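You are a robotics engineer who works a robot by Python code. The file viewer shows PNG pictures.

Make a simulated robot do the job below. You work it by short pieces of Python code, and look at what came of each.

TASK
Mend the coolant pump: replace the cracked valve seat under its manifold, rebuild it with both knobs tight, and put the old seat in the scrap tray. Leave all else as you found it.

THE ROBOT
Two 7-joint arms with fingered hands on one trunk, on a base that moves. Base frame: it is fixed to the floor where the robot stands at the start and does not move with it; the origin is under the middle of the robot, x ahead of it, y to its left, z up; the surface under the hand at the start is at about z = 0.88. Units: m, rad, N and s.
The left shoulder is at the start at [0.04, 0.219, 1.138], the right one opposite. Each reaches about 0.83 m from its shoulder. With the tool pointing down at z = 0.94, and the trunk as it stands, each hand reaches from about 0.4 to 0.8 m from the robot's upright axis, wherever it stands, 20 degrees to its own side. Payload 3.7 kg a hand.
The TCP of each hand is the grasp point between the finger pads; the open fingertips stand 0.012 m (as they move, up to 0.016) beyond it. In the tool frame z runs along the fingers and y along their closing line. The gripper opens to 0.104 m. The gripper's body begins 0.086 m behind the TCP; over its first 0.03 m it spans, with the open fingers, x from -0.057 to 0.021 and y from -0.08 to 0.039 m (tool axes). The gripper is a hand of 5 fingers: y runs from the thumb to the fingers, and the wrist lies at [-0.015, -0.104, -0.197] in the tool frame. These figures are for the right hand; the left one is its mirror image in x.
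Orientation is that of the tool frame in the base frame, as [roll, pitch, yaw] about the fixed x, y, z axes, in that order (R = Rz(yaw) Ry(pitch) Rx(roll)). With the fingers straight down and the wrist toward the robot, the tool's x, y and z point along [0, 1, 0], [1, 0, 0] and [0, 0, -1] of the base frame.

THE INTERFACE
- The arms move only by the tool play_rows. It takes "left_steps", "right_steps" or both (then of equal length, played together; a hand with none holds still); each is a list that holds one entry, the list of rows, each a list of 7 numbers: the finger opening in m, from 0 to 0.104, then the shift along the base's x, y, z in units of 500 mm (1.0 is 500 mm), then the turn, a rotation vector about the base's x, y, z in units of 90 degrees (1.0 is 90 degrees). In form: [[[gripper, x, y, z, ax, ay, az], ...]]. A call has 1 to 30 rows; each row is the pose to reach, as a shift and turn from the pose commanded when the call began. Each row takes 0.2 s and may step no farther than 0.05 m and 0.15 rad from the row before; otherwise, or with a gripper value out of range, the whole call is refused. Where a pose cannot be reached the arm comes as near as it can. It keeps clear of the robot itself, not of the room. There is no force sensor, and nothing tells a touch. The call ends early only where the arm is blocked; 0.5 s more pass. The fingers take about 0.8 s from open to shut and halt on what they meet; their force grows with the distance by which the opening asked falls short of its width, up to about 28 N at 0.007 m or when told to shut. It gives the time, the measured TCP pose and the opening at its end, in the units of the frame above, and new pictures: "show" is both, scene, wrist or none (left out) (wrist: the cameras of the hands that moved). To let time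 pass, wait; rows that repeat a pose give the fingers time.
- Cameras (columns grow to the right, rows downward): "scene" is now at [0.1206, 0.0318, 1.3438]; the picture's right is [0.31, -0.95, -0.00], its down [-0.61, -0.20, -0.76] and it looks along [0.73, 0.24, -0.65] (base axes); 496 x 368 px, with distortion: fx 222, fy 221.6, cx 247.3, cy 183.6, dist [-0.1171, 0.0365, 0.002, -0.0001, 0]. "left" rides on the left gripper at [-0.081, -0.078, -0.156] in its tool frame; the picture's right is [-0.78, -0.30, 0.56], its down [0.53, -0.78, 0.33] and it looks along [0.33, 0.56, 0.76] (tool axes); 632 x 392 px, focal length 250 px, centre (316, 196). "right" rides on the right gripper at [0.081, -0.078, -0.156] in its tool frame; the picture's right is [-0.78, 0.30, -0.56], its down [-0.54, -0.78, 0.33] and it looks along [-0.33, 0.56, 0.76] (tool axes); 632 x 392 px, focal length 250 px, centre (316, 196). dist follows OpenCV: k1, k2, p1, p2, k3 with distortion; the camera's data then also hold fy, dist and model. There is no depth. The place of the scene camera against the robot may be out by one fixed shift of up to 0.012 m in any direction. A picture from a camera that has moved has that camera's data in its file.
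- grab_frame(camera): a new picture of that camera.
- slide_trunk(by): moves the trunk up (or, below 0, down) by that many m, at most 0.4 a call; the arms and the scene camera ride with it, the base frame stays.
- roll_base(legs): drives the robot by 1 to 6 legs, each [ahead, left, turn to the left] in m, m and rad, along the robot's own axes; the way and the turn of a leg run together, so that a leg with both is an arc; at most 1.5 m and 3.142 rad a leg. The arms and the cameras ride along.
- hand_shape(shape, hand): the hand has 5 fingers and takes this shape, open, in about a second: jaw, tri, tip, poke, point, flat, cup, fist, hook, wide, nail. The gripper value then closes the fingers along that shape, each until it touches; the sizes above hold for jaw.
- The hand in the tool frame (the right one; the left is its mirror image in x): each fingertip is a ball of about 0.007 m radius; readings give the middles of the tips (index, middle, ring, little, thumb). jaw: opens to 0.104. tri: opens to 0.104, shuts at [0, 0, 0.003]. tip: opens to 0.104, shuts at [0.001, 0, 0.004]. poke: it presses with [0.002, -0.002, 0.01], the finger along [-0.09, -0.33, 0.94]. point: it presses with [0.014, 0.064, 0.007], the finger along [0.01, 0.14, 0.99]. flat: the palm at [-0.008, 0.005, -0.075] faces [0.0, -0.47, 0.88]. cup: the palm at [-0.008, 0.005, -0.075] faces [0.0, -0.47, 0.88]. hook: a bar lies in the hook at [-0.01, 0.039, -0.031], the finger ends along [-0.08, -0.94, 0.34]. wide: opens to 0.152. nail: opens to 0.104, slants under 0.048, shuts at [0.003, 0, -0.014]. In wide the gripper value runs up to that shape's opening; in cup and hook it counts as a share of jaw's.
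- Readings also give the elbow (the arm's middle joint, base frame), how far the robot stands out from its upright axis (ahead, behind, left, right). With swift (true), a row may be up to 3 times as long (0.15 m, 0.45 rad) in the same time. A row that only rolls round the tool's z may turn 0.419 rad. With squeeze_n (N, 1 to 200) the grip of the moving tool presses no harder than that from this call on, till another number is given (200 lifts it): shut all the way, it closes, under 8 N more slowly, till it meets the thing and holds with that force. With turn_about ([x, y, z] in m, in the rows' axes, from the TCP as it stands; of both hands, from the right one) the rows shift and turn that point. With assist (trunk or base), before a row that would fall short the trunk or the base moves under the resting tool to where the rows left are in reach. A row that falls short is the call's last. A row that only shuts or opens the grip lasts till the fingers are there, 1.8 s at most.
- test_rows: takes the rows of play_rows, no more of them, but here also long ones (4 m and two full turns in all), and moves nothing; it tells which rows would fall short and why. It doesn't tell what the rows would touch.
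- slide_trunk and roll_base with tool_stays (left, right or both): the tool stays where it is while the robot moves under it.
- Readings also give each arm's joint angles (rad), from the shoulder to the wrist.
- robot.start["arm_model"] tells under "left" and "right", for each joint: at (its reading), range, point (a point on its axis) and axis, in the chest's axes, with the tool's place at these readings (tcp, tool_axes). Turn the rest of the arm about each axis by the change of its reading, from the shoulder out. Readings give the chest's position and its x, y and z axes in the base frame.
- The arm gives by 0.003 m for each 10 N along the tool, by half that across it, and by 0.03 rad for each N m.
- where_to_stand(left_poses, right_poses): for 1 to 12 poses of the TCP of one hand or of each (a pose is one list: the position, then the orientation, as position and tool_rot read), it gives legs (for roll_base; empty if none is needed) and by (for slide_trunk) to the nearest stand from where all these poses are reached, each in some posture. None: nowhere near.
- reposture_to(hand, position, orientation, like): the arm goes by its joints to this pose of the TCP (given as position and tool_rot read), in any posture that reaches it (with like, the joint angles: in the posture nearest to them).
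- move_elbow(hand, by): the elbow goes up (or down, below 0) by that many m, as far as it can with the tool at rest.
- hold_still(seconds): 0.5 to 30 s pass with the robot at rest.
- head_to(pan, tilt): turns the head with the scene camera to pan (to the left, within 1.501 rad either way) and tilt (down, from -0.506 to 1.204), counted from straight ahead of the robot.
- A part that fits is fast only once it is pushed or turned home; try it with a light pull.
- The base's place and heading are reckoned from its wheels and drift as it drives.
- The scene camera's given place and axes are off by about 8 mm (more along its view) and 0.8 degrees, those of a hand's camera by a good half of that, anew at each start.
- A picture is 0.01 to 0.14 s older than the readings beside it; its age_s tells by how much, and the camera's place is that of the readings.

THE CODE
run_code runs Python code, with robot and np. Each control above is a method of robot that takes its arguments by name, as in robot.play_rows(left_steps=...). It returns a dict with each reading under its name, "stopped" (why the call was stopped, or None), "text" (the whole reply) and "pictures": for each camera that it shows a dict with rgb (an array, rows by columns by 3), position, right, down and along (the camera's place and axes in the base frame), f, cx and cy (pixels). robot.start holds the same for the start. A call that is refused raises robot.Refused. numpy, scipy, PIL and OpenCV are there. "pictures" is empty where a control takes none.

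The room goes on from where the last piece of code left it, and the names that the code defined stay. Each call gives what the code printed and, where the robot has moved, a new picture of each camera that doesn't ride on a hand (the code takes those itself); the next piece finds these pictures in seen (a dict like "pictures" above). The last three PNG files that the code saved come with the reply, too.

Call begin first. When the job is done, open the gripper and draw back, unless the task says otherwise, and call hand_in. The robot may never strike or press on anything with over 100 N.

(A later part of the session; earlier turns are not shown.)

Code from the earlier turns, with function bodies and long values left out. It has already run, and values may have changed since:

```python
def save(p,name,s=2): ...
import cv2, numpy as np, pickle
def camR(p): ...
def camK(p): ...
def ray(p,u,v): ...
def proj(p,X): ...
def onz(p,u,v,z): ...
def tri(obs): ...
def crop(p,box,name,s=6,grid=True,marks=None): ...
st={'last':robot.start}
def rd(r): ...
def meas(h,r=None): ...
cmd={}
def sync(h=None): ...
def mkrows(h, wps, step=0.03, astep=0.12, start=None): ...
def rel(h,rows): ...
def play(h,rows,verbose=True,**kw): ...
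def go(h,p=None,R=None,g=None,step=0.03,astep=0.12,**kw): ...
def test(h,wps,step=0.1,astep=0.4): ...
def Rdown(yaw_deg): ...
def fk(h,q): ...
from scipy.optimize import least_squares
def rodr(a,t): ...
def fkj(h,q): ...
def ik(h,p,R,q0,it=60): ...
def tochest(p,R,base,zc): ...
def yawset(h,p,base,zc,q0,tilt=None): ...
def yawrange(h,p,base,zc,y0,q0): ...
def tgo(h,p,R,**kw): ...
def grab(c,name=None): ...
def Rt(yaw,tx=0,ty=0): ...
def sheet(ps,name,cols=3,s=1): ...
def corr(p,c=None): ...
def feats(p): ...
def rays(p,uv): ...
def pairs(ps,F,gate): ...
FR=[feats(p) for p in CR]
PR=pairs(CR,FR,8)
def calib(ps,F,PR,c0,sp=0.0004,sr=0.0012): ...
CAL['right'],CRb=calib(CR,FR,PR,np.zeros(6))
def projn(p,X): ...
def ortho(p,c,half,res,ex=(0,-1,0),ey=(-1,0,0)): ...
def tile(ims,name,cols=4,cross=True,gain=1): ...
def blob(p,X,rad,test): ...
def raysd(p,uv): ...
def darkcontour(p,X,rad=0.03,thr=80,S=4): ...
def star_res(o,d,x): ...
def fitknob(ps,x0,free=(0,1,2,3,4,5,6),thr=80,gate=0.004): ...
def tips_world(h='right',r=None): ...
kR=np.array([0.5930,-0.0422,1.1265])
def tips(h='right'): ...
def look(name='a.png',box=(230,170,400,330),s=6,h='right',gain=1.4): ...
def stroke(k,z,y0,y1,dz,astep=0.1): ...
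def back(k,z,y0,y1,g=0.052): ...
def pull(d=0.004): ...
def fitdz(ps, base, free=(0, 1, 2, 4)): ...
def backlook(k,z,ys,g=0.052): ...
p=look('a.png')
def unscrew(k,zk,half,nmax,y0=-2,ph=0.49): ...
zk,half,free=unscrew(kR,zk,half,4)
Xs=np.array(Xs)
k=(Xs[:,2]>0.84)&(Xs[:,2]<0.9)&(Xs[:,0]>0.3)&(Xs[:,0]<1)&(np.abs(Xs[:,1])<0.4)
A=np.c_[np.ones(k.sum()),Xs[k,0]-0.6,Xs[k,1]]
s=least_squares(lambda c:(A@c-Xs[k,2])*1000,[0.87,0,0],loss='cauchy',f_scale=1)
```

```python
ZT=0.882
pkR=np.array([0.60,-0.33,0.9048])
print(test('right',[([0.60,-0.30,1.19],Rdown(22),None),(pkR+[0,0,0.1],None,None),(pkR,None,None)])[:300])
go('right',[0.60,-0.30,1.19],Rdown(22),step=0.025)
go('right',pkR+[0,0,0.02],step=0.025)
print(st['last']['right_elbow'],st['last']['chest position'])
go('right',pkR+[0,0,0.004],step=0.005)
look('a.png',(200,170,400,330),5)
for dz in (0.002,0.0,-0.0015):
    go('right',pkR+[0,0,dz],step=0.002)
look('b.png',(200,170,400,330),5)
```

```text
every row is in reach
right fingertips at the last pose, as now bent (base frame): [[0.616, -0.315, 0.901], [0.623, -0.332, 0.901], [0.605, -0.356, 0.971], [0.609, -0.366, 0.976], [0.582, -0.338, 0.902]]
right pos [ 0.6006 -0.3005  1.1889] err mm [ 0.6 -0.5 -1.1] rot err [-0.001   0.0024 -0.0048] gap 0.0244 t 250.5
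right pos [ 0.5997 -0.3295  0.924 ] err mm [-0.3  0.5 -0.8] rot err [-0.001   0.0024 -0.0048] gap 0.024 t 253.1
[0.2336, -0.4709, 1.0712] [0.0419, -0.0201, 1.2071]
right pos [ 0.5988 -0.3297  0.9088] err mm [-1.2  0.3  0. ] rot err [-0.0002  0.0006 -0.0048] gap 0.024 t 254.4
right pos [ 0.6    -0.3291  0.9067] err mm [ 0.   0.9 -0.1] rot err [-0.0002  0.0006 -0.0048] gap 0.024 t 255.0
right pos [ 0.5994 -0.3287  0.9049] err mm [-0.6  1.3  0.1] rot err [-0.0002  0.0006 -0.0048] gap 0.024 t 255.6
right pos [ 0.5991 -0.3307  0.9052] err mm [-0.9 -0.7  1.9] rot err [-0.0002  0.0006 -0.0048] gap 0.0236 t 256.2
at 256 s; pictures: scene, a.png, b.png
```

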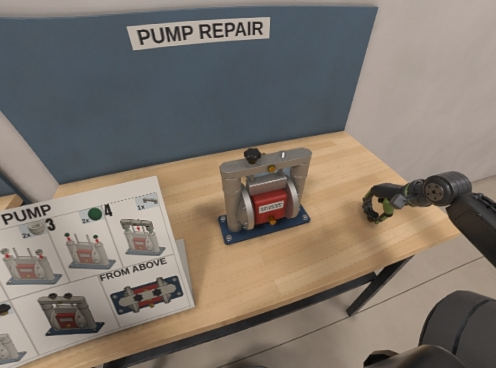

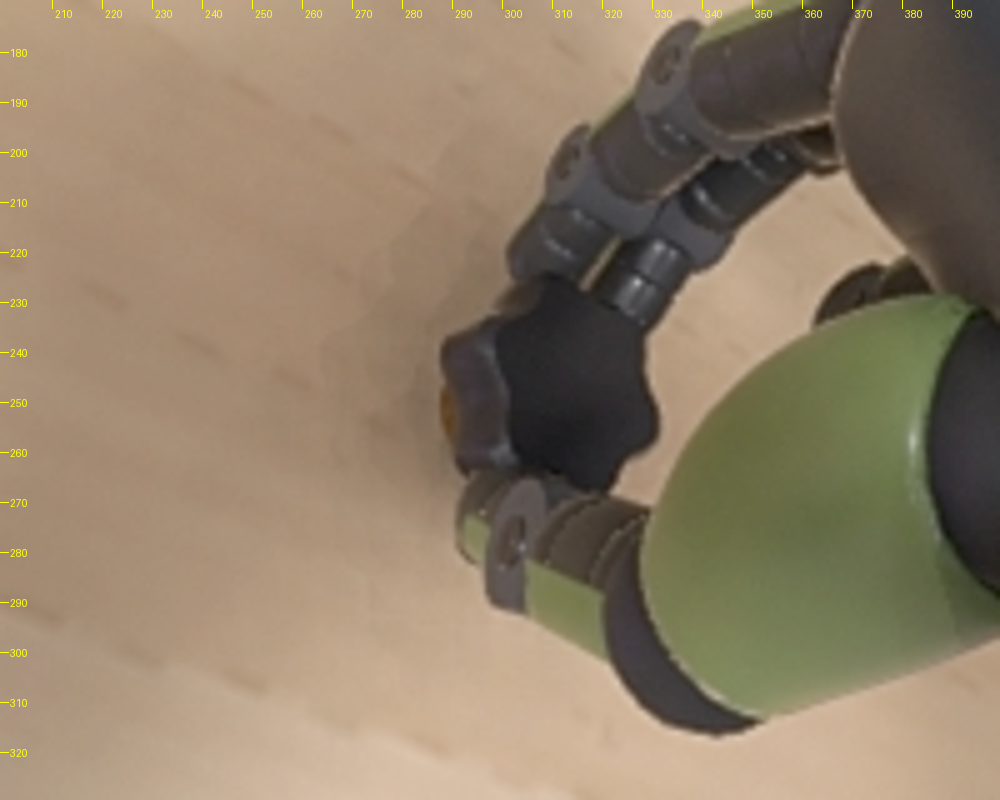

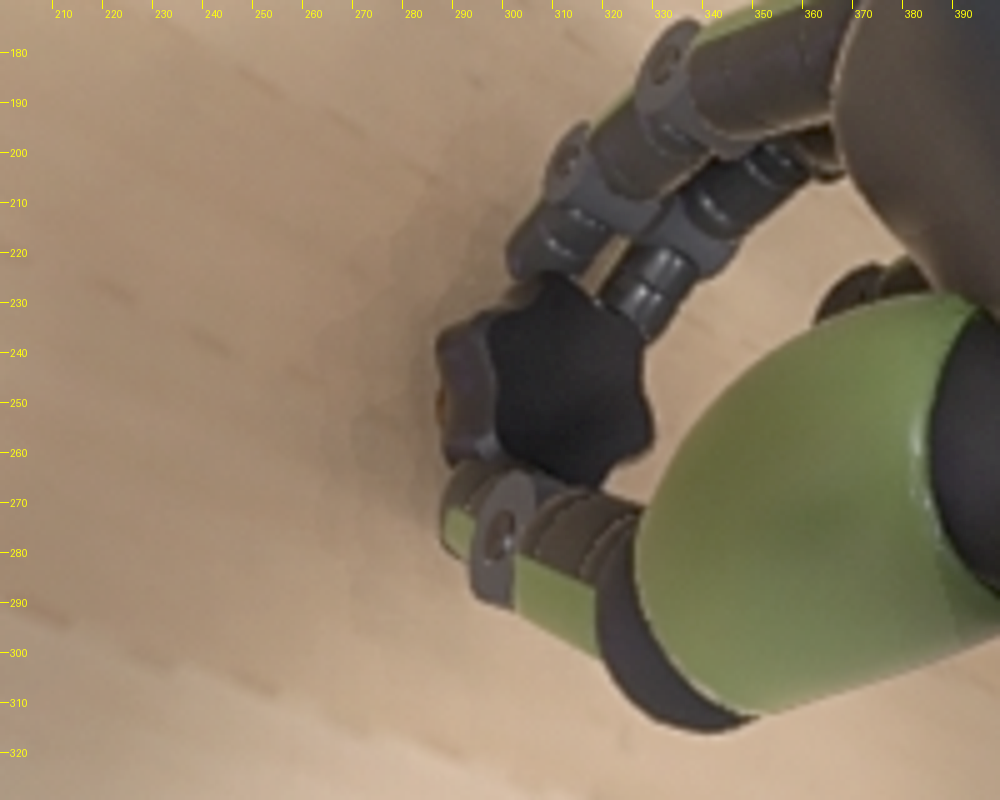

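```python
go('right',pkR+[0,0,-0.0003])
play('right',[(cmd['right'][0],cmd['right'][1],g) for g in (0.02,0.026,0.032,0.04,0.052)])
p=look('a.png',(200,170,400,330),5)
go('right',pkR+[0,0,0.06],step=0.015)
p2=look('b.png',(200,170,400,330),5)
print(fitdz([p,p2],[pkR[0],pkR[1],0.907,0,np.radians(22+30),0.017,0.0018],(0,1,4)))
```

```text
right pos [ 0.5986 -0.3311  0.9056] err mm [-1.4 -1.1  1.1] rot err [-0.001   0.0024 -0.0048] gap 0.0236 t 256.6
right pos [ 0.6001 -0.3297  0.904 ] err mm [ 0.1  0.3 -0.5] rot err [-0.001   0.0024 -0.0048] gap 0.05 t 259.1
right pos [ 0.6    -0.3294  0.9648] err mm [ 0.   0.6 -0. ] rot err [-0.0002  0.0006 -0.0048] gap 0.0504 t 260.6
(array([ 0.5977, -0.3295,  0.907 ,  0.895 ,  0.9186,  0.017 ,  0.0018]), 0.48)
at 261 s; pictures: scene, a.png, b.png
```

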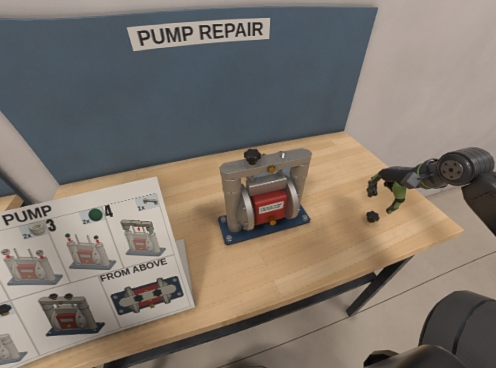

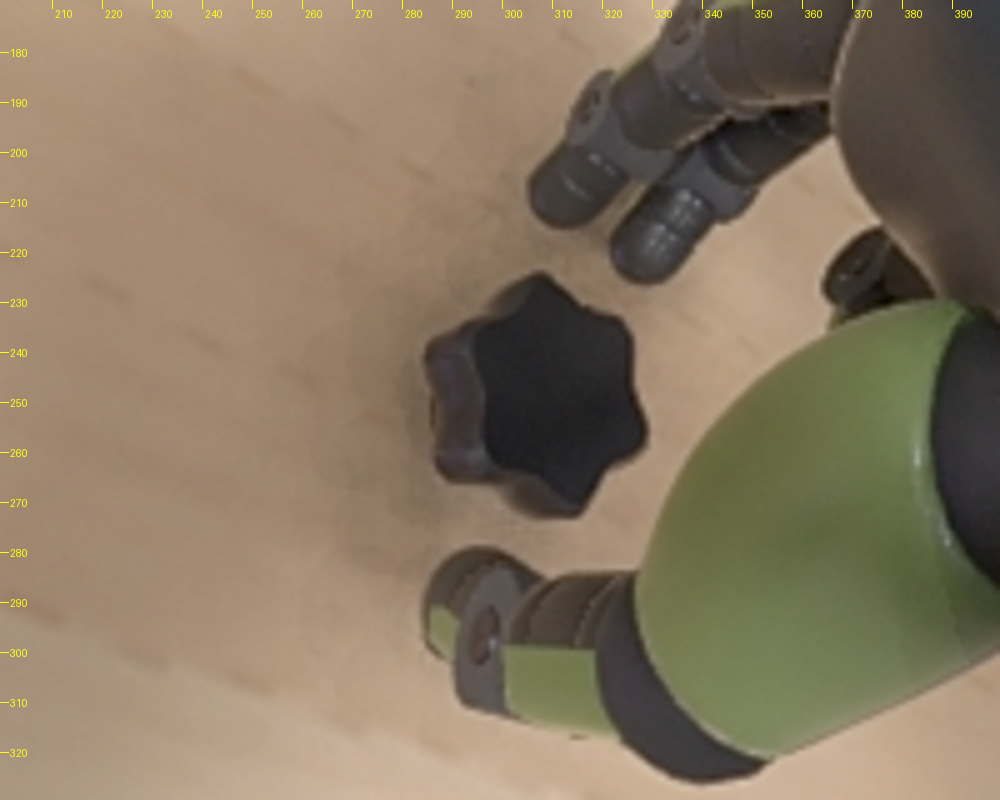

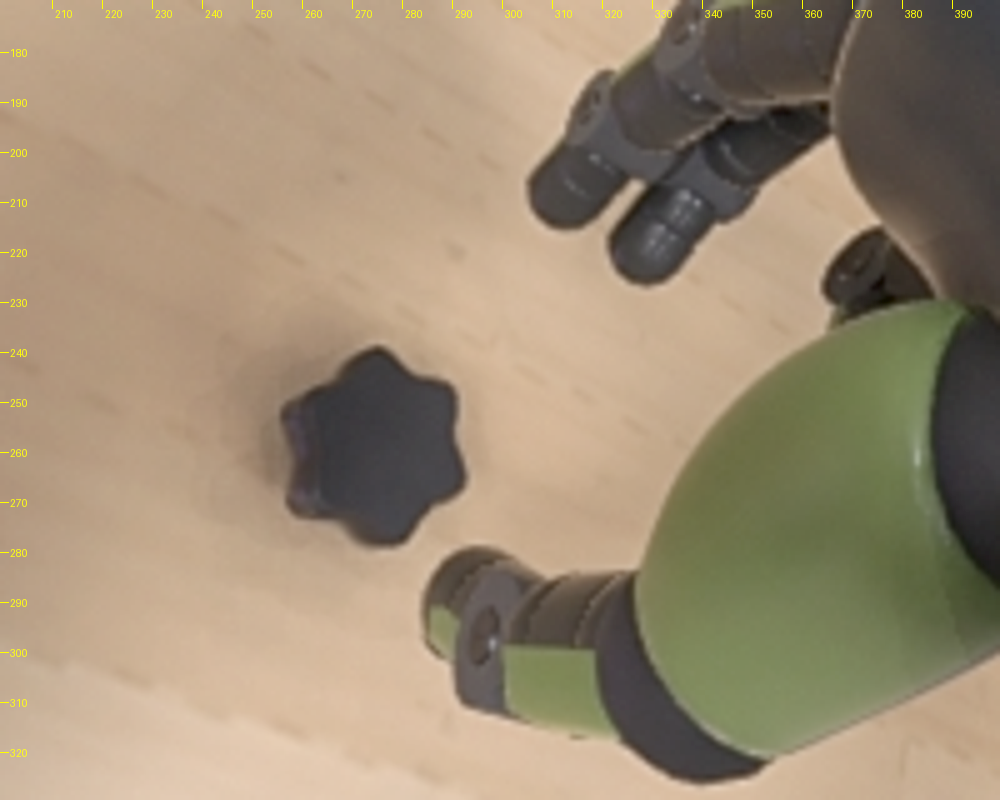

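```python
play('right',mkrows('right',[([0.60,-0.30,1.19],None,None),([0.575,0.0,1.19],Rdown(-2),None)],step=0.035))
kL=np.array([0.5646,0.0261,1.1265])
go('right',kL+[0,0,0.035])
p=corr(grab('right')); print(fitdz([p],[kL[0],kL[1],1.1288,0,0.49,0.017,0.0018],(0,1,4)))
go('right',kL,step=0.012)
p=look('b.png'); print(fitdz([p],[kL[0],kL[1],1.1288,0,0.49,0.017,0.0018],(0,1,4)))
zk=1.1265
stroke(kL,zk,-2,28,0.0001,astep=0.07); look('a.png')
```

```text
right pos [0.5757 0.0004 1.1892] err mm [ 0.7  0.4 -0.8] rot err [-0.001   0.0006 -0.0029] gap 0.0504 t 264.7
right pos [0.5649 0.0264 1.1595] err mm [ 0.3  0.3 -2. ] rot err [-0.003   0.0007 -0.0029] gap 0.0504 t 265.6
(array([0.5661, 0.0265, 1.1288, 1.1168, 0.4803, 0.017 , 0.0018]), 0.53)
right pos [0.5638 0.0262 1.1268] err mm [-0.8  0.1  0.3] rot err [-0.0009  0.0026 -0.0029] gap 0.0504 t 266.7
(array([0.5648, 0.0252, 1.1288, 1.1168, 0.4992, 0.017 , 0.0018]), 0.58)
right pos [0.5648 0.0267 1.1263] err mm [ 0.2  0.6 -0.3] rot err [-0.0032 -0.0046 -0.0055] gap 0.0232 t 270.3
   tips [[8.5, 19.8, 4.1], [-9.3, 20.7, 4.4], [0.8, -20.0, 3.3]] [[8.5, 19.8, 4.1], [-9.6, 20.1, 3.8], [1.1, -21.4, 2.5]]
at 270 s; pictures: scene, b.png, a.png
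```

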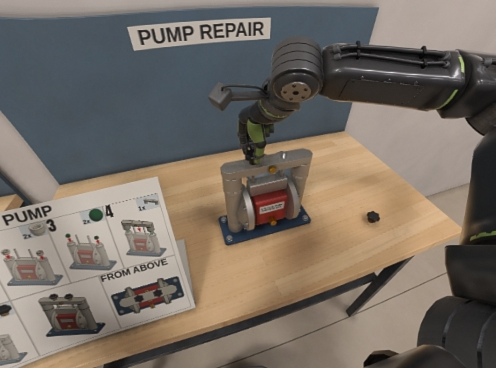

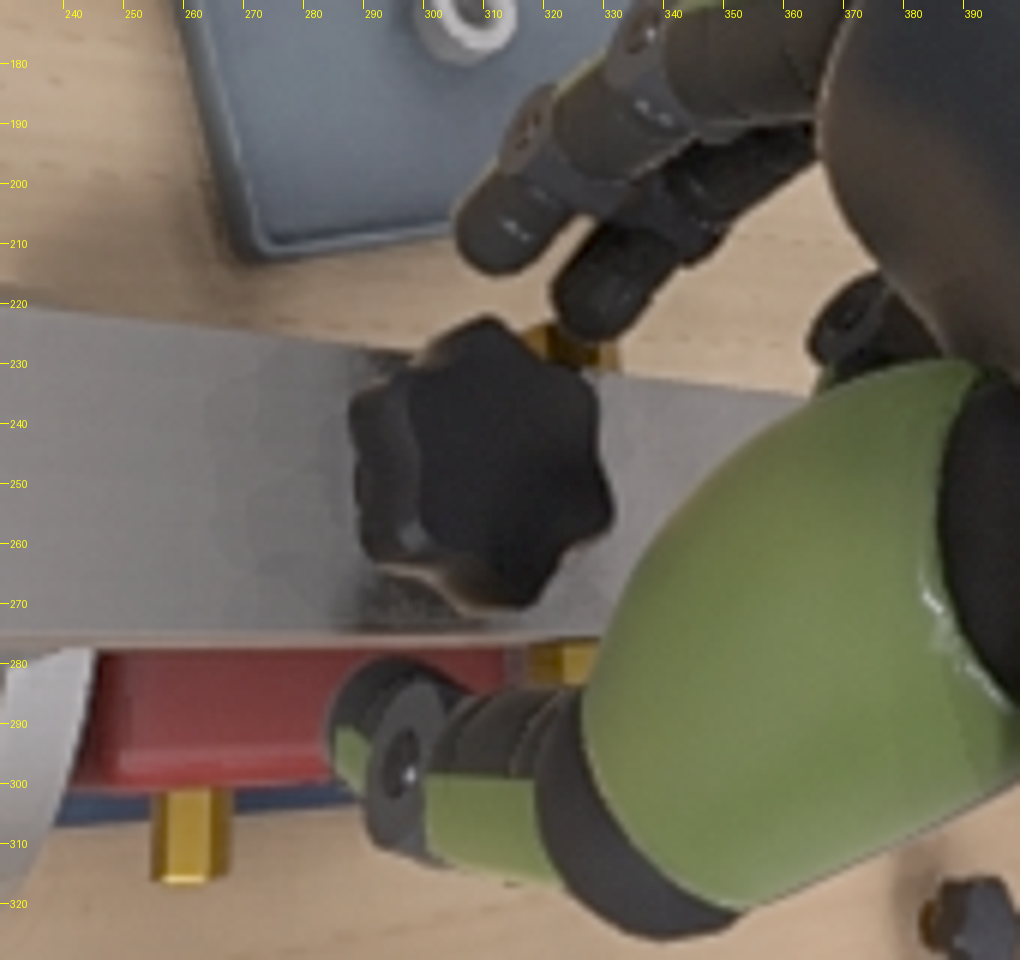

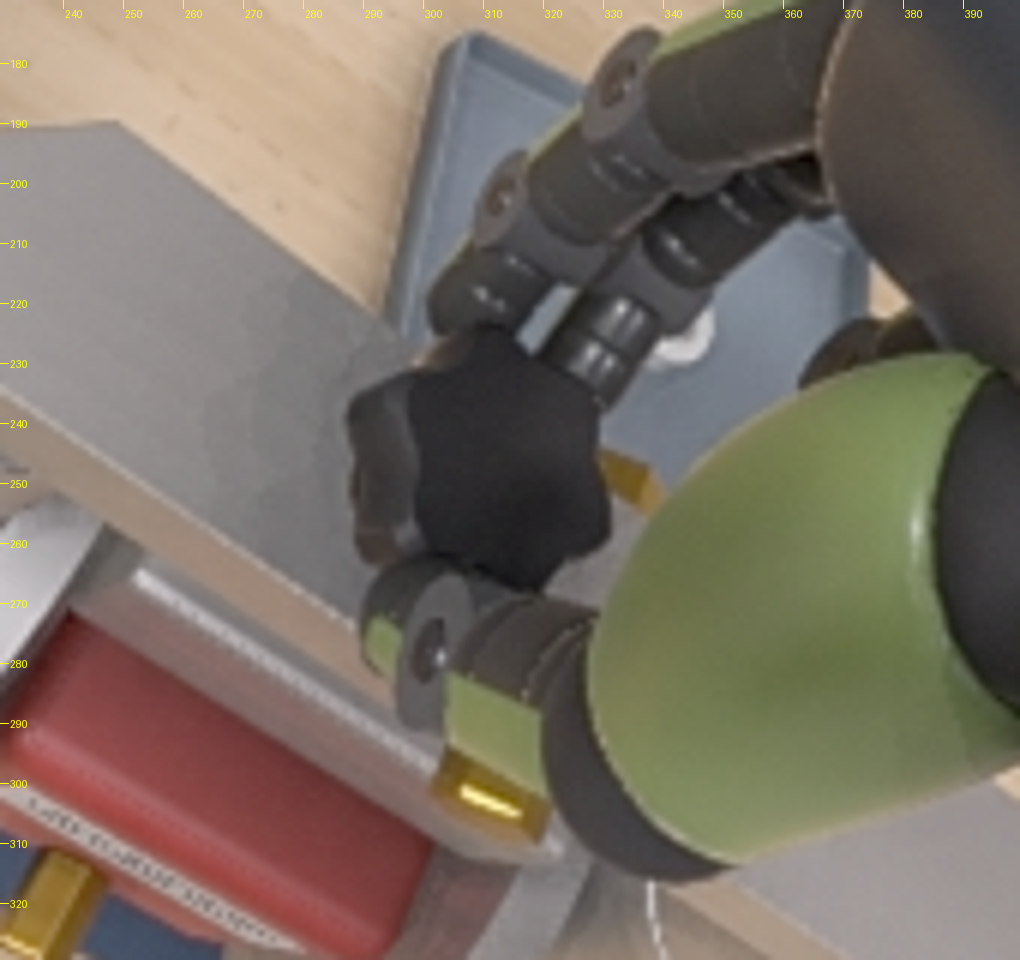

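```python
stroke(kL,zk,28,178,0.0007); zk+=0.0008
zk,half,free=unscrew(kL,zk,1,5)
```

```text
right pos [0.566  0.025  1.1264] err mm [ 1.4 -1.1 -0.8] rot err [-0.0008  0.0056 -0.0023] gap 0.0236 t 276.4
   tips [[8.5, 19.8, 4.1], [-9.6, 20.1, 3.8], [1.1, -21.4, 2.5]] [[8.5, 19.8, 4.1], [-9.6, 20.1, 3.8], [-0.8, -20.7, 2.5]]
half turns 1 top 1.1308 phase 27.7 0.86
right pos [0.5633 0.028  1.1265] err mm [-1.3     1.9    -2.0876] rot err [ 0.0082  0.0063 -0.0023] gap 0.0214 t 293.9
   tips [[9.5, 20.1, 3.6], [-8.6, 19.7, 4.3], [-0.4, -20.5, 3.3]] [[8.7, 19.1, 4.0], [-8.5, 19.2, 4.5], [2.2, -21.0, 3.3]]
   pull 4.0 followed mm 2.5 tips [[8.6, 20.0, 4.2], [-8.5, 19.2, 4.5], [2.2, -21.0, 3.3]]
half turns 2 top 1.1312 phase 23.0 0.83
right pos [0.5649 0.026  1.1289] err mm [ 0.3    -0.1    -0.5227] rot err [0.0011 0.0026 0.0007] gap 0.0216 t 313.3
   tips [[8.2, 19.6, 4.1], [-7.8, 20.2, 3.3], [0.4, -19.9, 3.4]] [[9.3, 19.4, 3.4], [-8.5, 18.7, 2.8], [0.1, -20.9, 3.3]]
   pull 4.0 followed mm 1.5 tips [[10.5, 20.5, 4.9], [-9.7, 19.0, 4.2], [0.1, -20.9, 3.3]]
half turns 3 top 1.1323 phase 20.5 1.25
right pos [0.5651 0.0268 1.1303] err mm [ 0.5    0.7   -0.133] rot err [ 0.0052  0.0054 -0.0053] gap 0.0227 t 331.7
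   tips [[8.7, 21.4, 3.6], [-8.7, 20.1, 4.2], [-0.6, -20.0, 3.1]] [[9.2, 19.8, 4.2], [-10.6, 18.2, 3.9], [1.6, -21.3, 2.4]]
   pull 4.0 followed mm 0.4 tips [[10.4, 18.6, 3.9], [-10.6, 18.2, 3.9], [1.1, -20.0, 3.5]]
half turns 4 top 1.1323 phase 17.2 1.72
odd
at 341 s; pictures: scene, a.png
```

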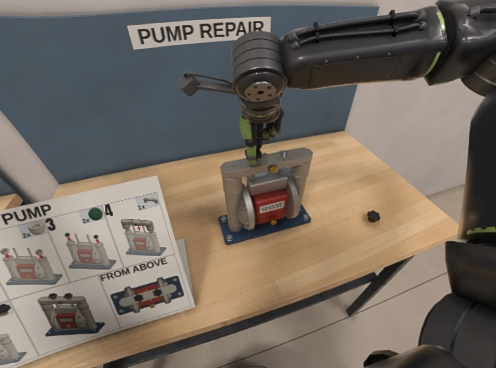

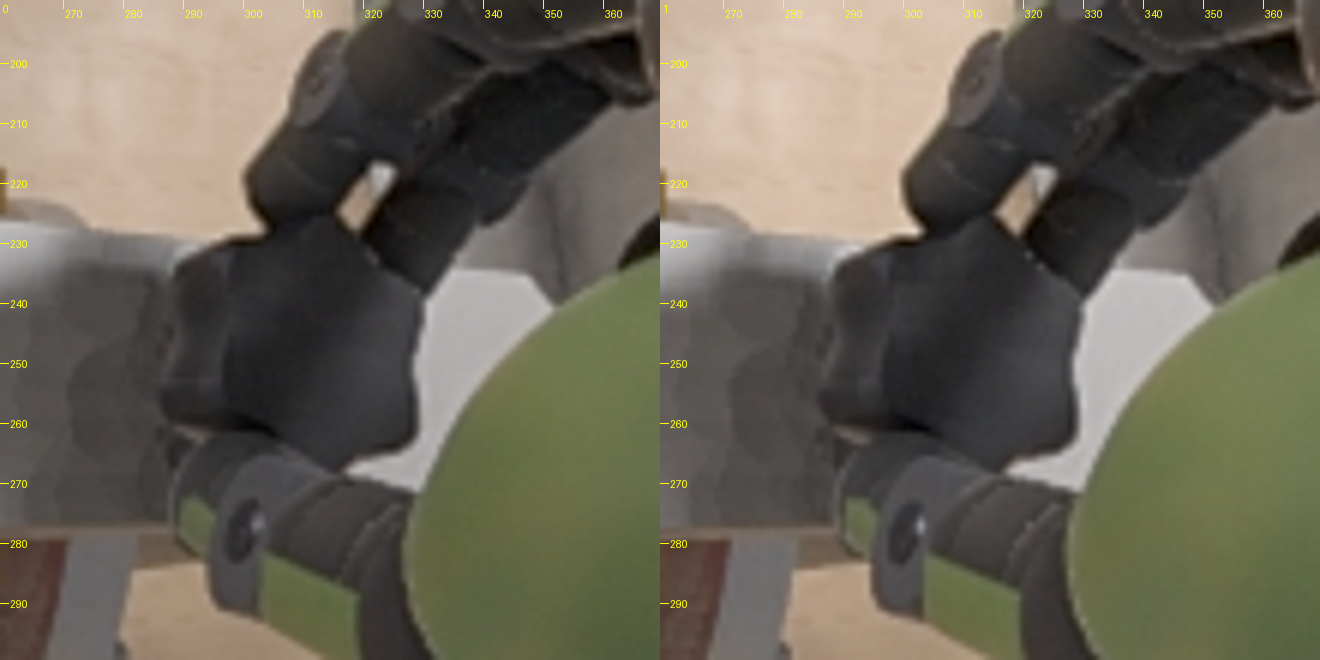

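```python
p=look('b.png'); x,e=fitdz([p],[kL[0],kL[1],1.1323,0,0.3,0.017,0.0018],(0,1,4)); print(x,e,np.degrees(x[4]),zk,meas('right')[0])
crop(grab('scene'),(230,120,320,190),'a.png',10)
```

```text
[0.5652 0.0262 1.1323 1.1203 0.3    0.017  0.0018] 0.43 17.186349674082315 1.1304329959116286 [0.5647 0.0258 1.1316]
at 341 s; pictures: b.png, a.png
```

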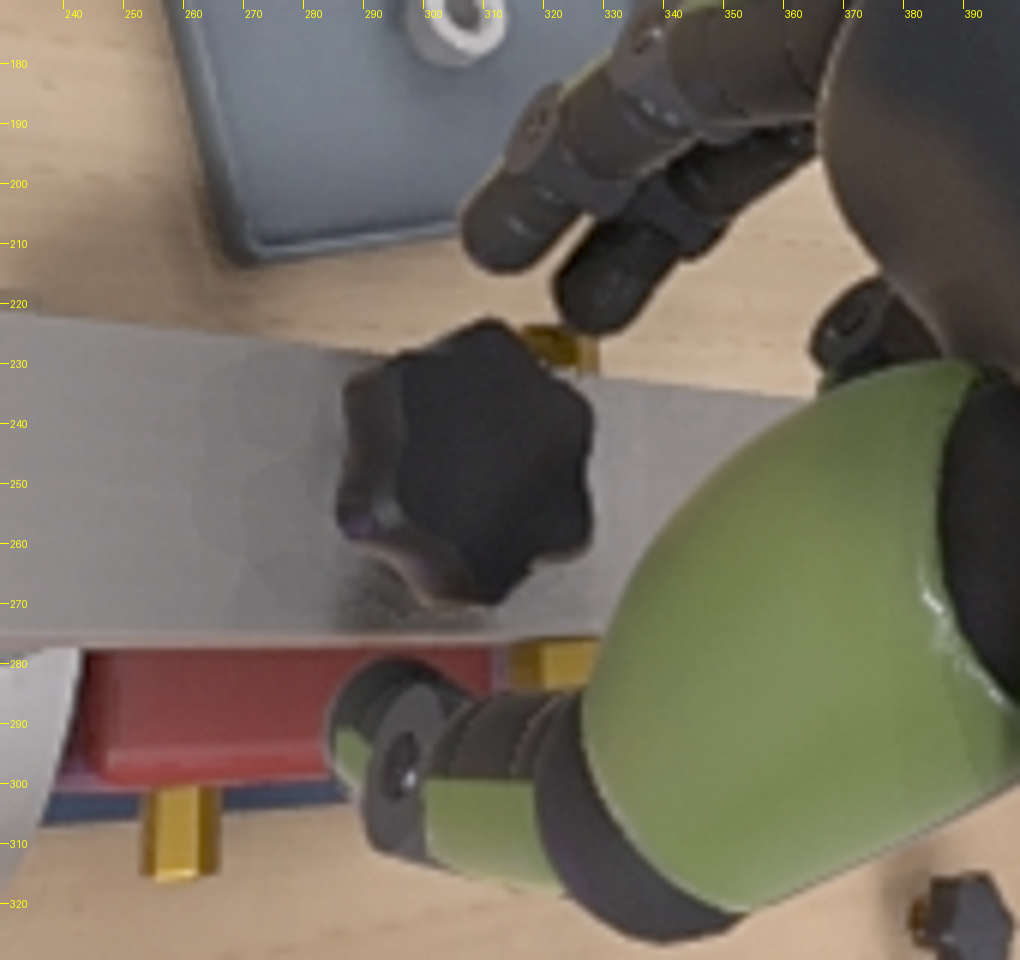

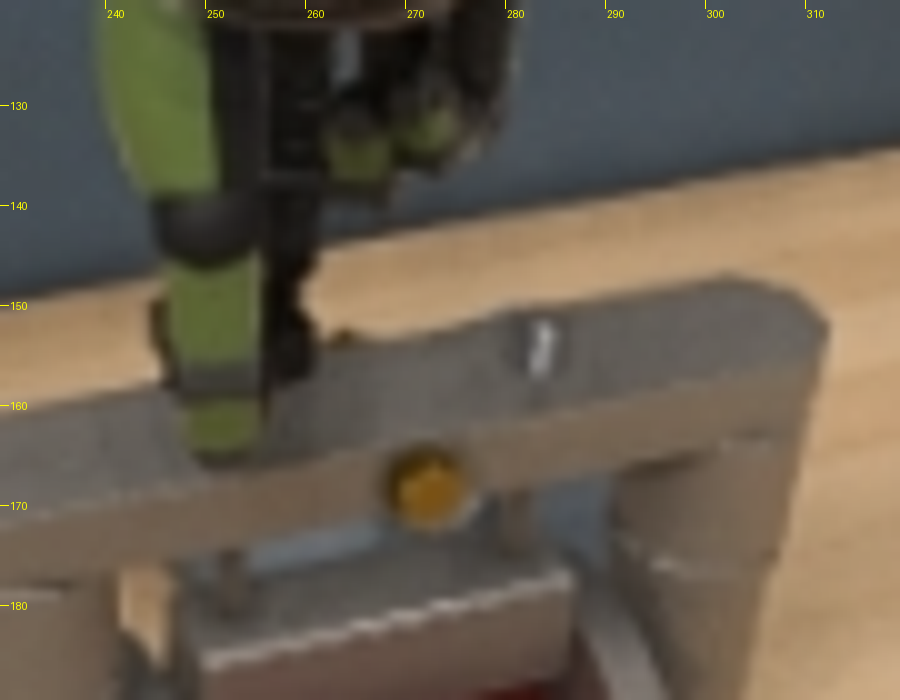

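```python
kL[:2]=[0.5650,0.0261]; zk=1.130
def unscrew2(k,zk,half,nmax,ph):
    free=False
    for i in range(nmax):
        y0=ph-30
        cur=np.degrees((cmd['right'][1]*Rdown(y0+90).inv()).as_rotvec()[2])+90
        ps=backlook(k,zk,(y0+120,y0+60,y0) if cur>100 else (y0,))
        x,e=fitdz(ps,[k[0],k[1],zk+0.002,0,np.radians(ph),0.017,0.0018],(0,1,2,4) if len(ps)>1 else (0,1,4)); print('half turns',half,x[:3],'phase',round(np.degrees(x[4]),1),e)
        if abs(x[2]-0.002-zk)>0.004 or e>1.6: print('odd'); break
        ph=np.degrees(x[4]); y0=ph-30
        if len(ps)>1: zk=(zk+x[2]-0.0025)/2
        go('right',[k[0],k[1],zk],Rdown(y0),verbose=False)
        stroke(k,zk,y0,y0+180,0.0008); zk+=0.0008; half+=1
        p0,a,b=pull()
        tile([np.array(crop(q,(260,190,370,300),None,6)) for q in (a,b)],'a.png',2,False,1.4)
        if meas('right')[0][2]-p0[2]>0.0025: print('FREE?'); free=True; break
        go('right',p0,verbose=False)
    return zk,half,free,ph
zk,half,free,ph=unscrew2(kL,zk,4,5,17.2)
crop(grab('scene'),(230,120,320,190),'b.png',10)
```

```text
half turns 4 [0.5647 0.0257 1.132 ] phase 16.2 0.41
right pos [0.5659 0.0273 1.1289] err mm [ 0.9  1.2 -1.9] rot err [-0.0011 -0.0002 -0.0041] gap 0.0232 t 352.5
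   tips [[9.3, 19.1, 4.0], [-9.2, 19.8, 4.0], [-0.1, -20.5, 3.1]] [[9.3, 19.1, 4.0], [-9.0, 19.0, 3.3], [1.3, -20.3, 1.9]]
   pull 4.0 followed mm 1.5 tips [[9.3, 19.1, 4.0], [-8.9, 20.3, 3.5], [1.3, -20.3, 1.9]]
half turns 5 [0.5655 0.0255 1.1314] phase 13.6 0.66
right pos [0.5648 0.027  1.1293] err mm [-0.2     0.9    -1.3333] rot err [ 0.0068  0.0017 -0.0039] gap 0.0224 t 371.0
   tips [[9.0, 20.1, 4.0], [-8.8, 20.4, 3.3], [0.3, -21.4, 2.6]] [[8.2, 19.5, 3.4], [-9.7, 19.5, 4.4], [0.3, -21.4, 2.6]]
   pull 4.0 followed mm 0.4 tips [[8.2, 19.5, 3.4], [-9.0, 20.0, 4.1], [0.3, -21.4, 2.6]]
half turns 6 [0.5651 0.0263 1.1324] phase 12.5 0.54
right pos [0.5651 0.0253 1.1309] err mm [ 0.1    -0.8    -0.1791] rot err [ 0.0052  0.0032 -0.0008] gap 0.0238 t 389.2
   tips [[9.2, 20.2, 3.5], [-9.1, 21.0, 2.4], [0.7, -20.7, 2.7]] [[9.2, 20.2, 3.5], [-9.2, 20.5, 2.8], [-1.0, -21.3, 3.6]]
   pull 4.0 followed mm -0.8 tips [[9.2, 20.2, 3.5], [-9.2, 20.5, 2.8], [0.6, -19.5, 3.3]]
half turns 7 [0.5655 0.0253 1.1337] phase 12.0 0.57
right pos [0.5647 0.0261 1.1309] err mm [-0.3     0.     -1.0393] rot err [ 0.0005  0.0015 -0.0067] gap 0.0219 t 408.0
   tips [[8.1, 19.1, 3.6], [-7.6, 19.9, 4.4], [0.9, -21.3, 3.5]] [[9.3, 18.9, 4.4], [-8.0, 19.7, 4.1], [0.9, -21.3, 3.5]]
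   pull 4.0 followed mm -0.3 tips [[9.3, 18.9, 4.4], [-8.0, 19.7, 4.1], [0.9, -21.3, 3.5]]
half turns 8 [0.5655 0.0253 1.1349] phase 13.1 0.62
right pos [0.5661 0.0272 1.1327] err mm [ 1.1     1.1    -0.2885] rot err [ 0.0059 -0.0012 -0.0044] gap 0.0237 t 427.2
   tips [[9.8, 20.0, 3.3], [-6.7, 20.1, 3.9], [0.0, -21.5, 2.5]] [[9.3, 19.8, 4.0], [-10.5, 18.9, 3.4], [0.2, -19.6, 2.2]]
   pull 4.0 followed mm 4.8 tips [[10.2, 19.4, 3.8], [-8.7, 18.9, 4.0], [-1.3, -19.8, 1.9]]
FREE?
at 428 s; pictures: scene, a.png, b.png
```

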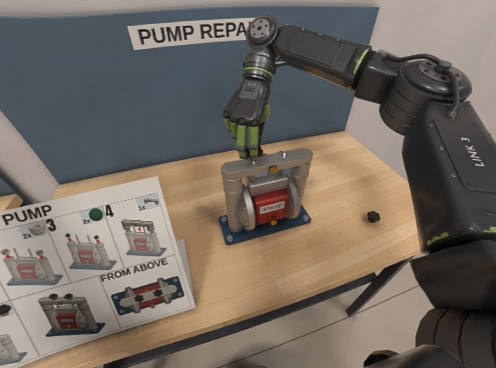

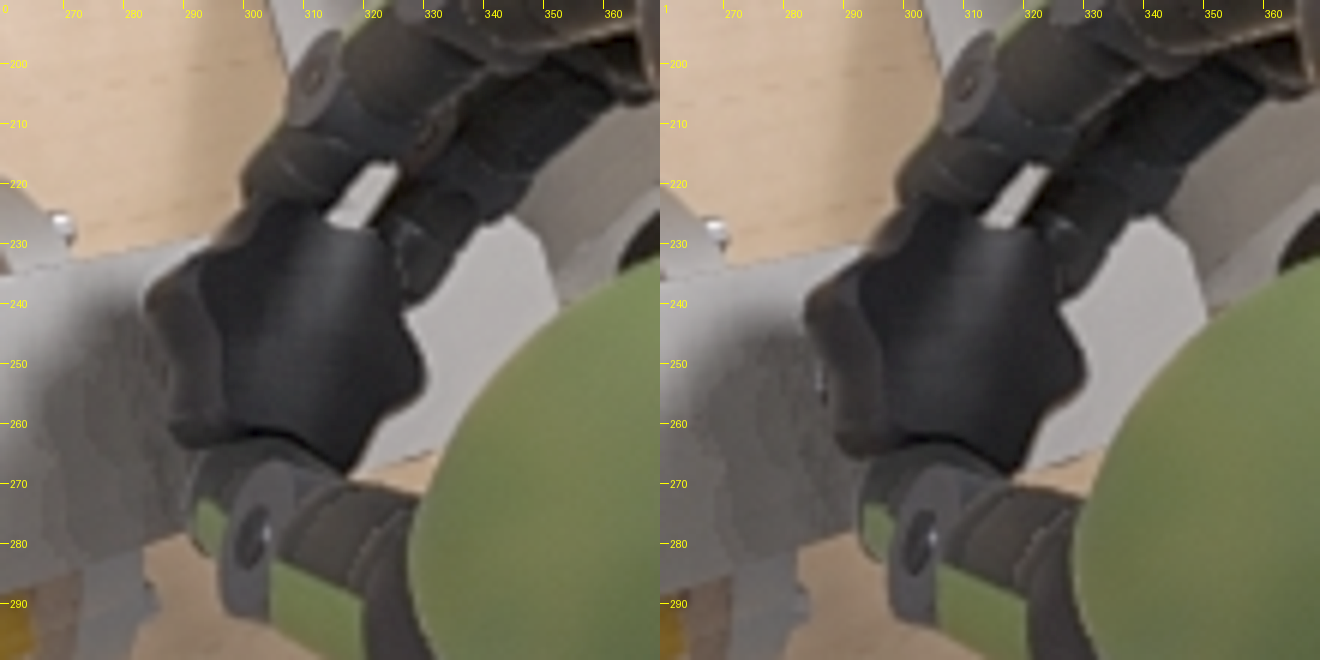

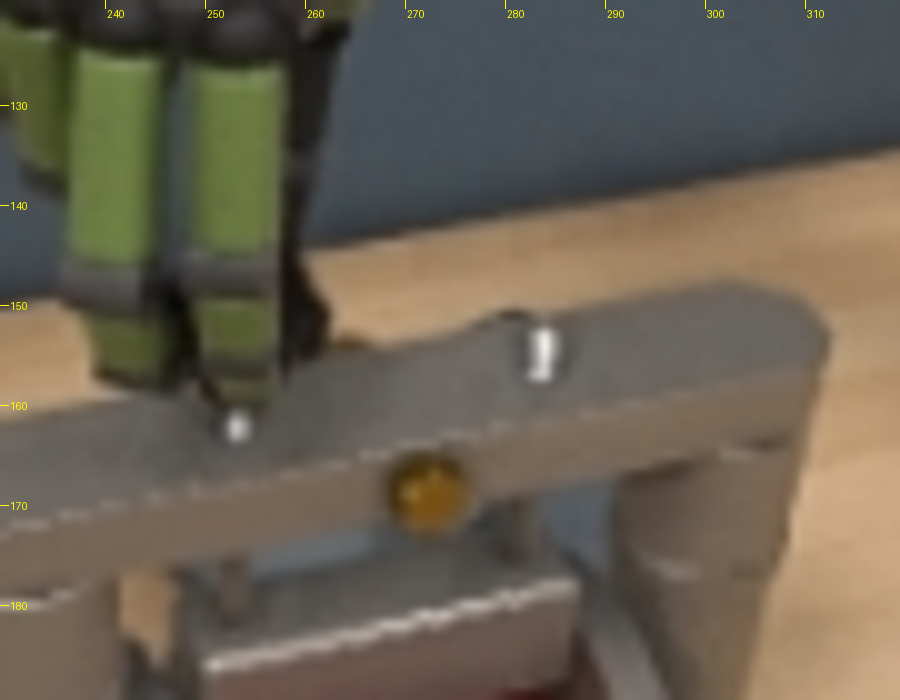

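```python
zfreeL=zk; print(zk)
go('right',cmd['right'][0]+[0,0,0.012],step=0.004)
go('right',cmd['right'][0]+[0,0,0.04],step=0.015)
go('right',R=Rdown(100),astep=0.12); s1=grab('scene')
go('right',R=Rdown(30),astep=0.12); print(tips()); s2=grab('scene')
look('a.png',(200,170,400,330),5)
tile([np.array(crop(s,(215,100,305,190),None,9)) for s in (s1,s2)],'b.png',2,False,1.5)
```

```text
1.1329885175089283
right pos [0.5644 0.0251 1.1492] err mm [-0.6    -1.      0.2115] rot err [ 0.0059 -0.0012 -0.0074] gap 0.0228 t 429.0
right pos [0.5647 0.0266 1.1893] err mm [-0.3     0.5     0.3115] rot err [ 0.0053 -0.0033 -0.0054] gap 0.0229 t 430.0
right pos [0.5661 0.0254 1.1902] err mm [ 1.1    -0.7     1.2115] rot err [ 0.0013 -0.0038 -0.0049] gap 0.0229 t 432.3
right pos [0.5661 0.0254 1.1897] err mm [ 1.1    -0.7     0.7115] rot err [-0.002  -0.0065 -0.0014] gap 0.023 t 435.0
[[10.2, 19.4, 3.8], [-9.4, 17.8, 4.3], [-0.1, -21.0, 1.5]]
at 435 s; pictures: scene, a.png, b.png
```

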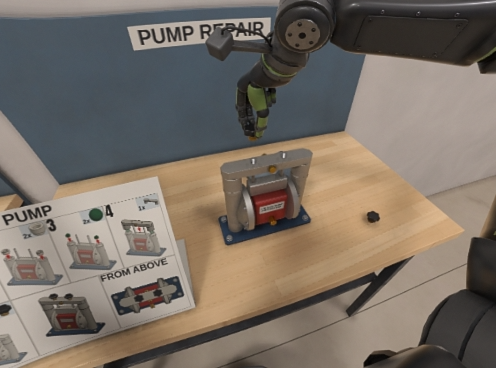

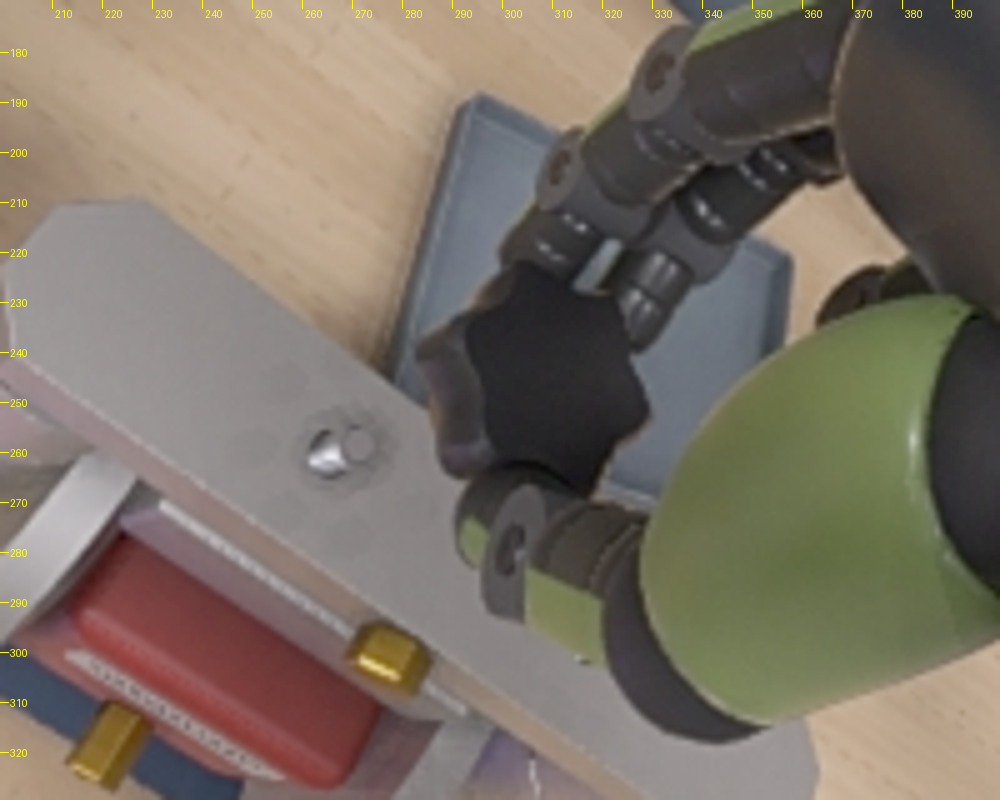

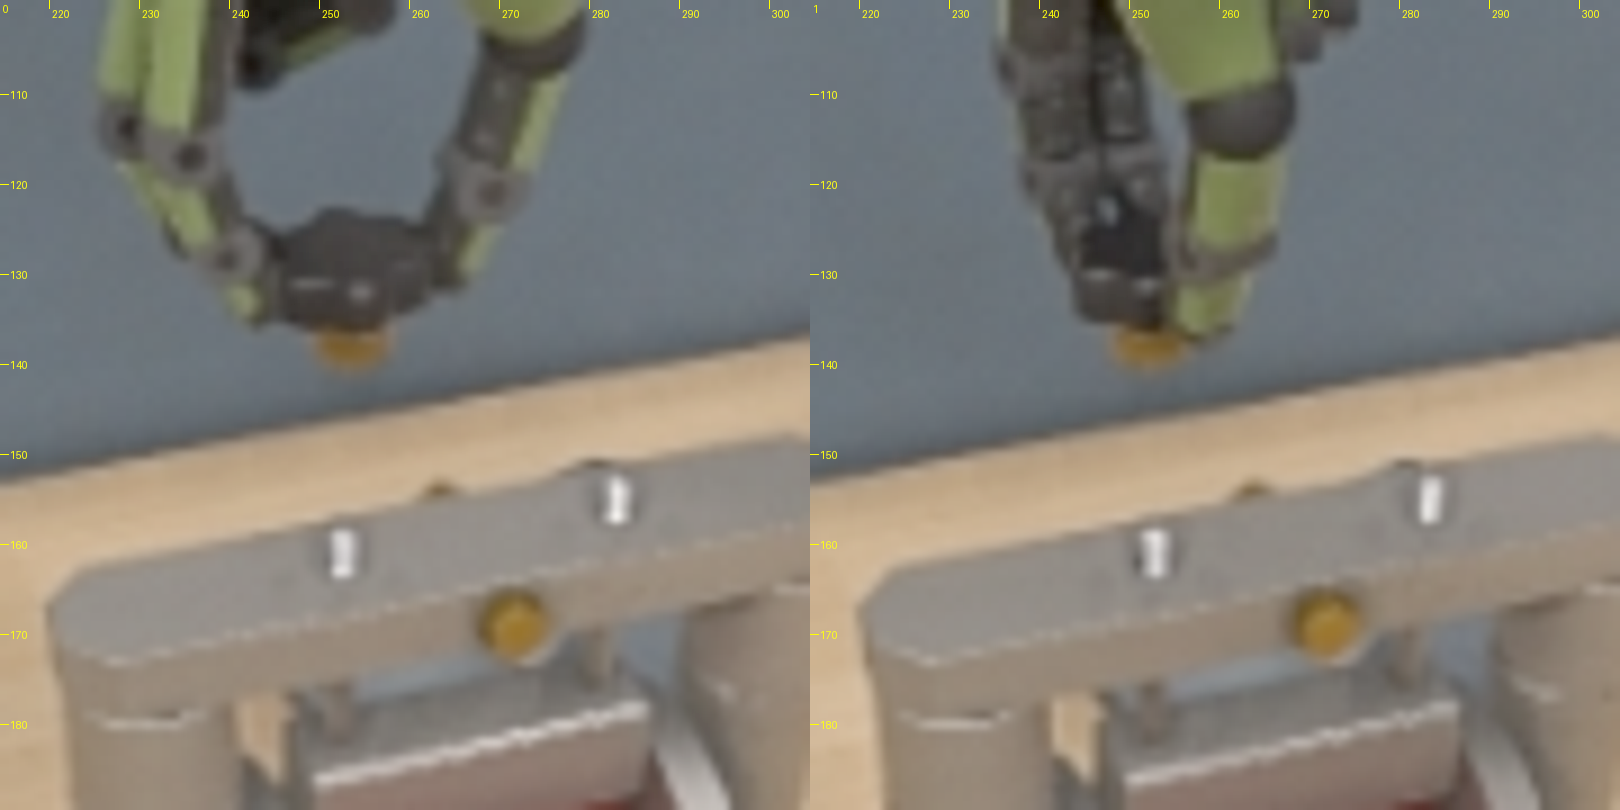

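```python
pkL=np.array([0.63,-0.42,0.9048])
print(test('right',[([0.63,-0.40,1.19],Rdown(22),None),(pkL+[0,0,0.1],None,None),(pkL,None,None)])[:100])
go('right',[0.63,-0.40,1.19],Rdown(22),step=0.025)
go('right',pkL+[0,0,0.02],step=0.025)
go('right',pkL+[0,0,0.004],step=0.005)
look('a.png',(200,170,400,330),5)
for dz in (0.002,0.0005,-0.0008):
    go('right',pkL+[0,0,dz],step=0.002)
look('b.png',(200,170,400,330),5)
```

```text
every row is in reach
right fingertips at the last pose, as now bent (base frame): [[0.644, -0.404, 
right pos [ 0.6313 -0.3985  1.1895] err mm [ 1.3  1.5 -0.5] rot err [-0.0026 -0.0017  0.0012] gap 0.023 t 439.6
right pos [ 0.6301 -0.4192  0.9253] err mm [0.1 0.8 0.5] rot err [-0.006   0.0015  0.0012] gap 0.023 t 442.5
right pos [ 0.6299 -0.4187  0.9094] err mm [-0.1  1.3  0.6] rot err [-0.006   0.0015  0.0012] gap 0.0238 t 443.6
right pos [ 0.6296 -0.4193  0.9066] err mm [-0.4  0.7 -0.2] rot err [-0.006   0.0015  0.0012] gap 0.0238 t 444.4
right pos [ 0.6312 -0.4197  0.9061] err mm [1.2 0.3 0.8] rot err [-0.006   0.0014  0.0032] gap 0.0238 t 444.9
right pos [ 0.6311 -0.4193  0.9057] err mm [1.1 0.7 1.7] rot err [-0.0034  0.0004  0.0012] gap 0.0238 t 445.4
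at 445 s; pictures: scene, a.png, b.png
```

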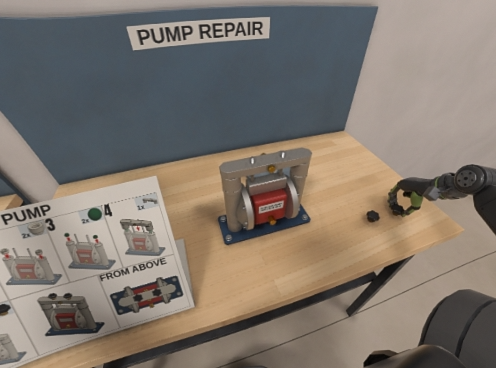

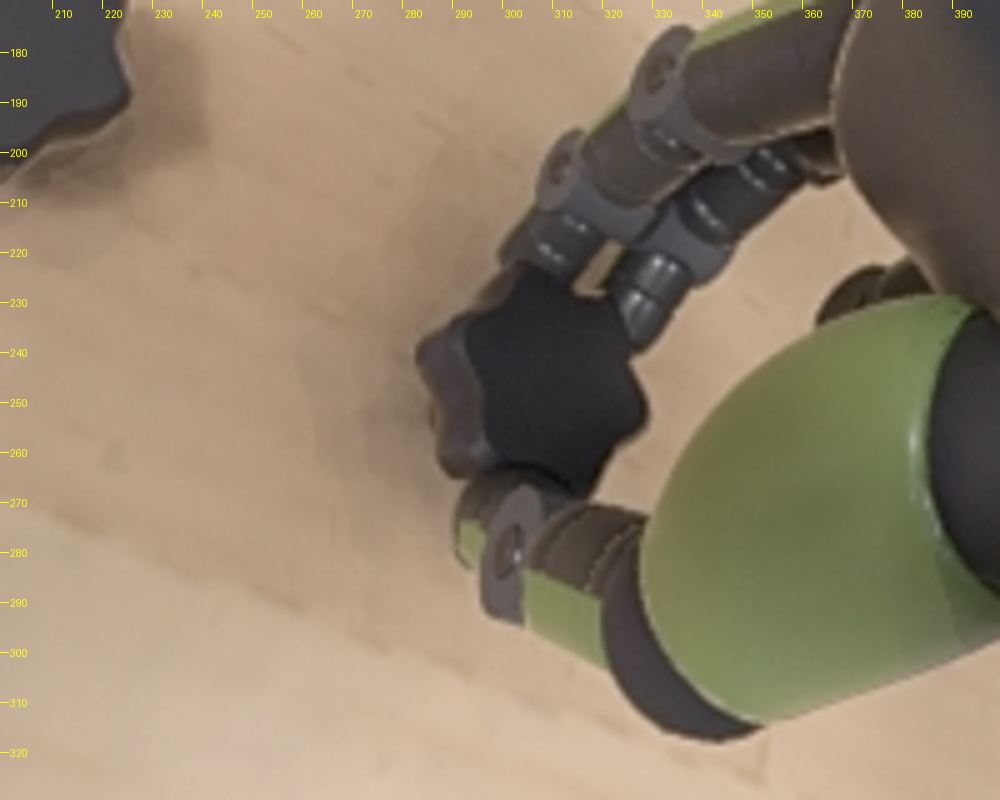

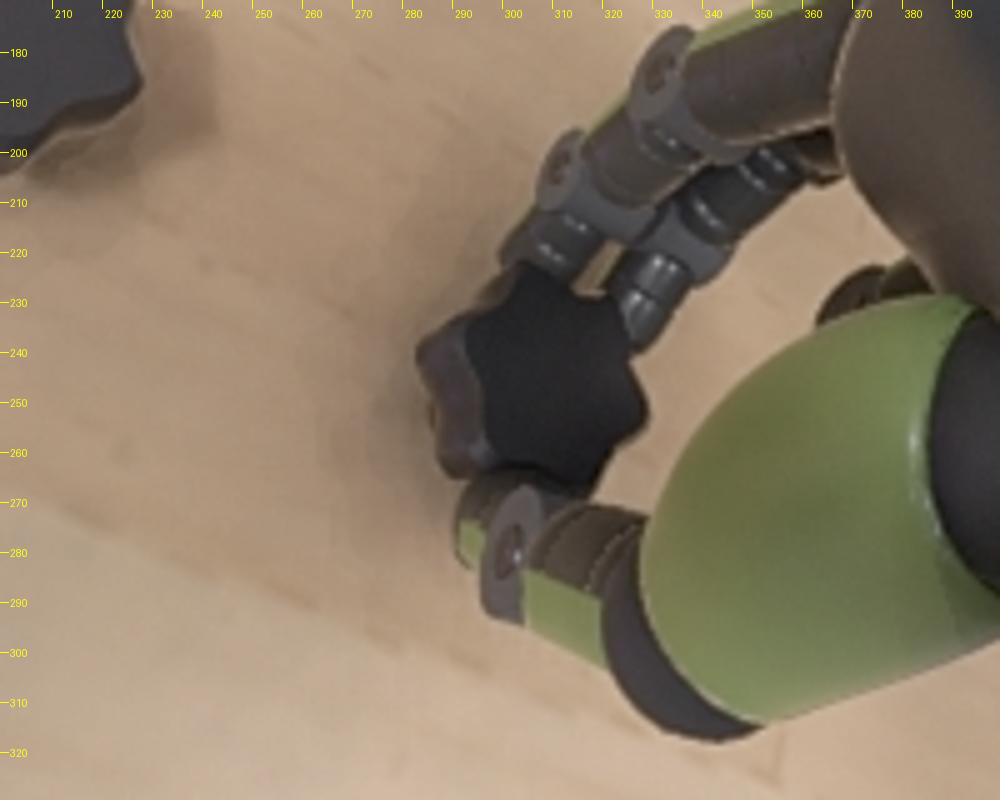

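```python
go('right',pkL+[0,0,0.0002])
play('right',[(cmd['right'][0],cmd['right'][1],g) for g in (0.02,0.026,0.032,0.04,0.052)])
p=corr(grab('right'))
go('right',pkL+[0,0,0.06],step=0.015)
p2=look('b.png',(200,170,400,330),5)
print(fitdz([p,p2],[pkL[0],pkL[1],0.907,0,np.radians(22+38),0.017,0.0018],(0,1,4)))
play('right',mkrows('right',[([0.62,-0.36,1.19],None,0.075),([0.579,-0.008,1.19],None,None)],step=0.035))
MV=[]
C0=(kL[:2]+kR[:2])/2
for dp,R in [([0,0,1.15],Rt(22)),([0,0,1.15],Rt(-30)),([0,0,1.15],Rt(75)),([0,0,1.16],Rt(130)),([-0.02,0,1.17],Rt(67,-25,-10)),([-0.02,0,1.17],Rt(50,-20,-30))]:
    if tgo('right',np.r_[C0,0]+dp,R,astep=0.14): MV.append(corr(grab('right')))
sheet(MV,'a.png')
```

```text
right pos [ 0.6311 -0.4193  0.9056] err mm [1.1 0.7 0.6] rot err [-0.0049 -0.0013  0.0022] gap 0.0238 t 445.7
right pos [ 0.631  -0.4192  0.9058] err mm [1.  0.8 0.8] rot err [-0.0049 -0.0013  0.0022] gap 0.0518 t 448.0
right pos [ 0.6301 -0.4193  0.9653] err mm [0.1 0.7 0.5] rot err [-0.0022 -0.0026  0.0012] gap 0.0518 t 449.5
(array([ 0.6257, -0.4167,  0.907 ,  0.895 ,  1.041 ,  0.017 ,  0.0018]), 0.7)
right pos [ 0.5775 -0.0053  1.1914] err mm [-1.5  2.7  1.4] rot err [-0.0071 -0.0011 -0.0008] gap 0.0735 t 453.5
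right pos [ 0.5777 -0.0077  1.1509] err mm [-1.1  0.4  0.9] rot err [-0.0039 -0.001   0.0012] gap 0.0735 t 455.0
right pos [ 0.5797 -0.0074  1.1499] err mm [ 0.9  0.7 -0.1] rot err [-0.0008  0.0046 -0.0032] gap 0.0735 t 456.9
right pos [ 0.5798 -0.006   1.1493] err mm [ 1.   2.1 -0.7] rot err [ 0.0047 -0.0002 -0.0038] gap 0.0735 t 460.1
right pos [ 0.5789 -0.0083  1.1583] err mm [ 0.1 -0.2 -1.7] rot err [ 0.0021 -0.0034 -0.0005] gap 0.0735 t 462.0
right pos [ 0.559  -0.0084  1.1707] err mm [ 0.2 -0.3  0.7] rot err [ 0.0003  0.0026 -0.0033] gap 0.0735 t 464.3
right pos [ 0.559  -0.0082  1.1708] err mm [ 0.2 -0.1  0.8] rot err [-0.0006 -0.0014 -0.0022] gap 0.0735 t 465.7
at 466 s; pictures: scene, b.png, a.png
```

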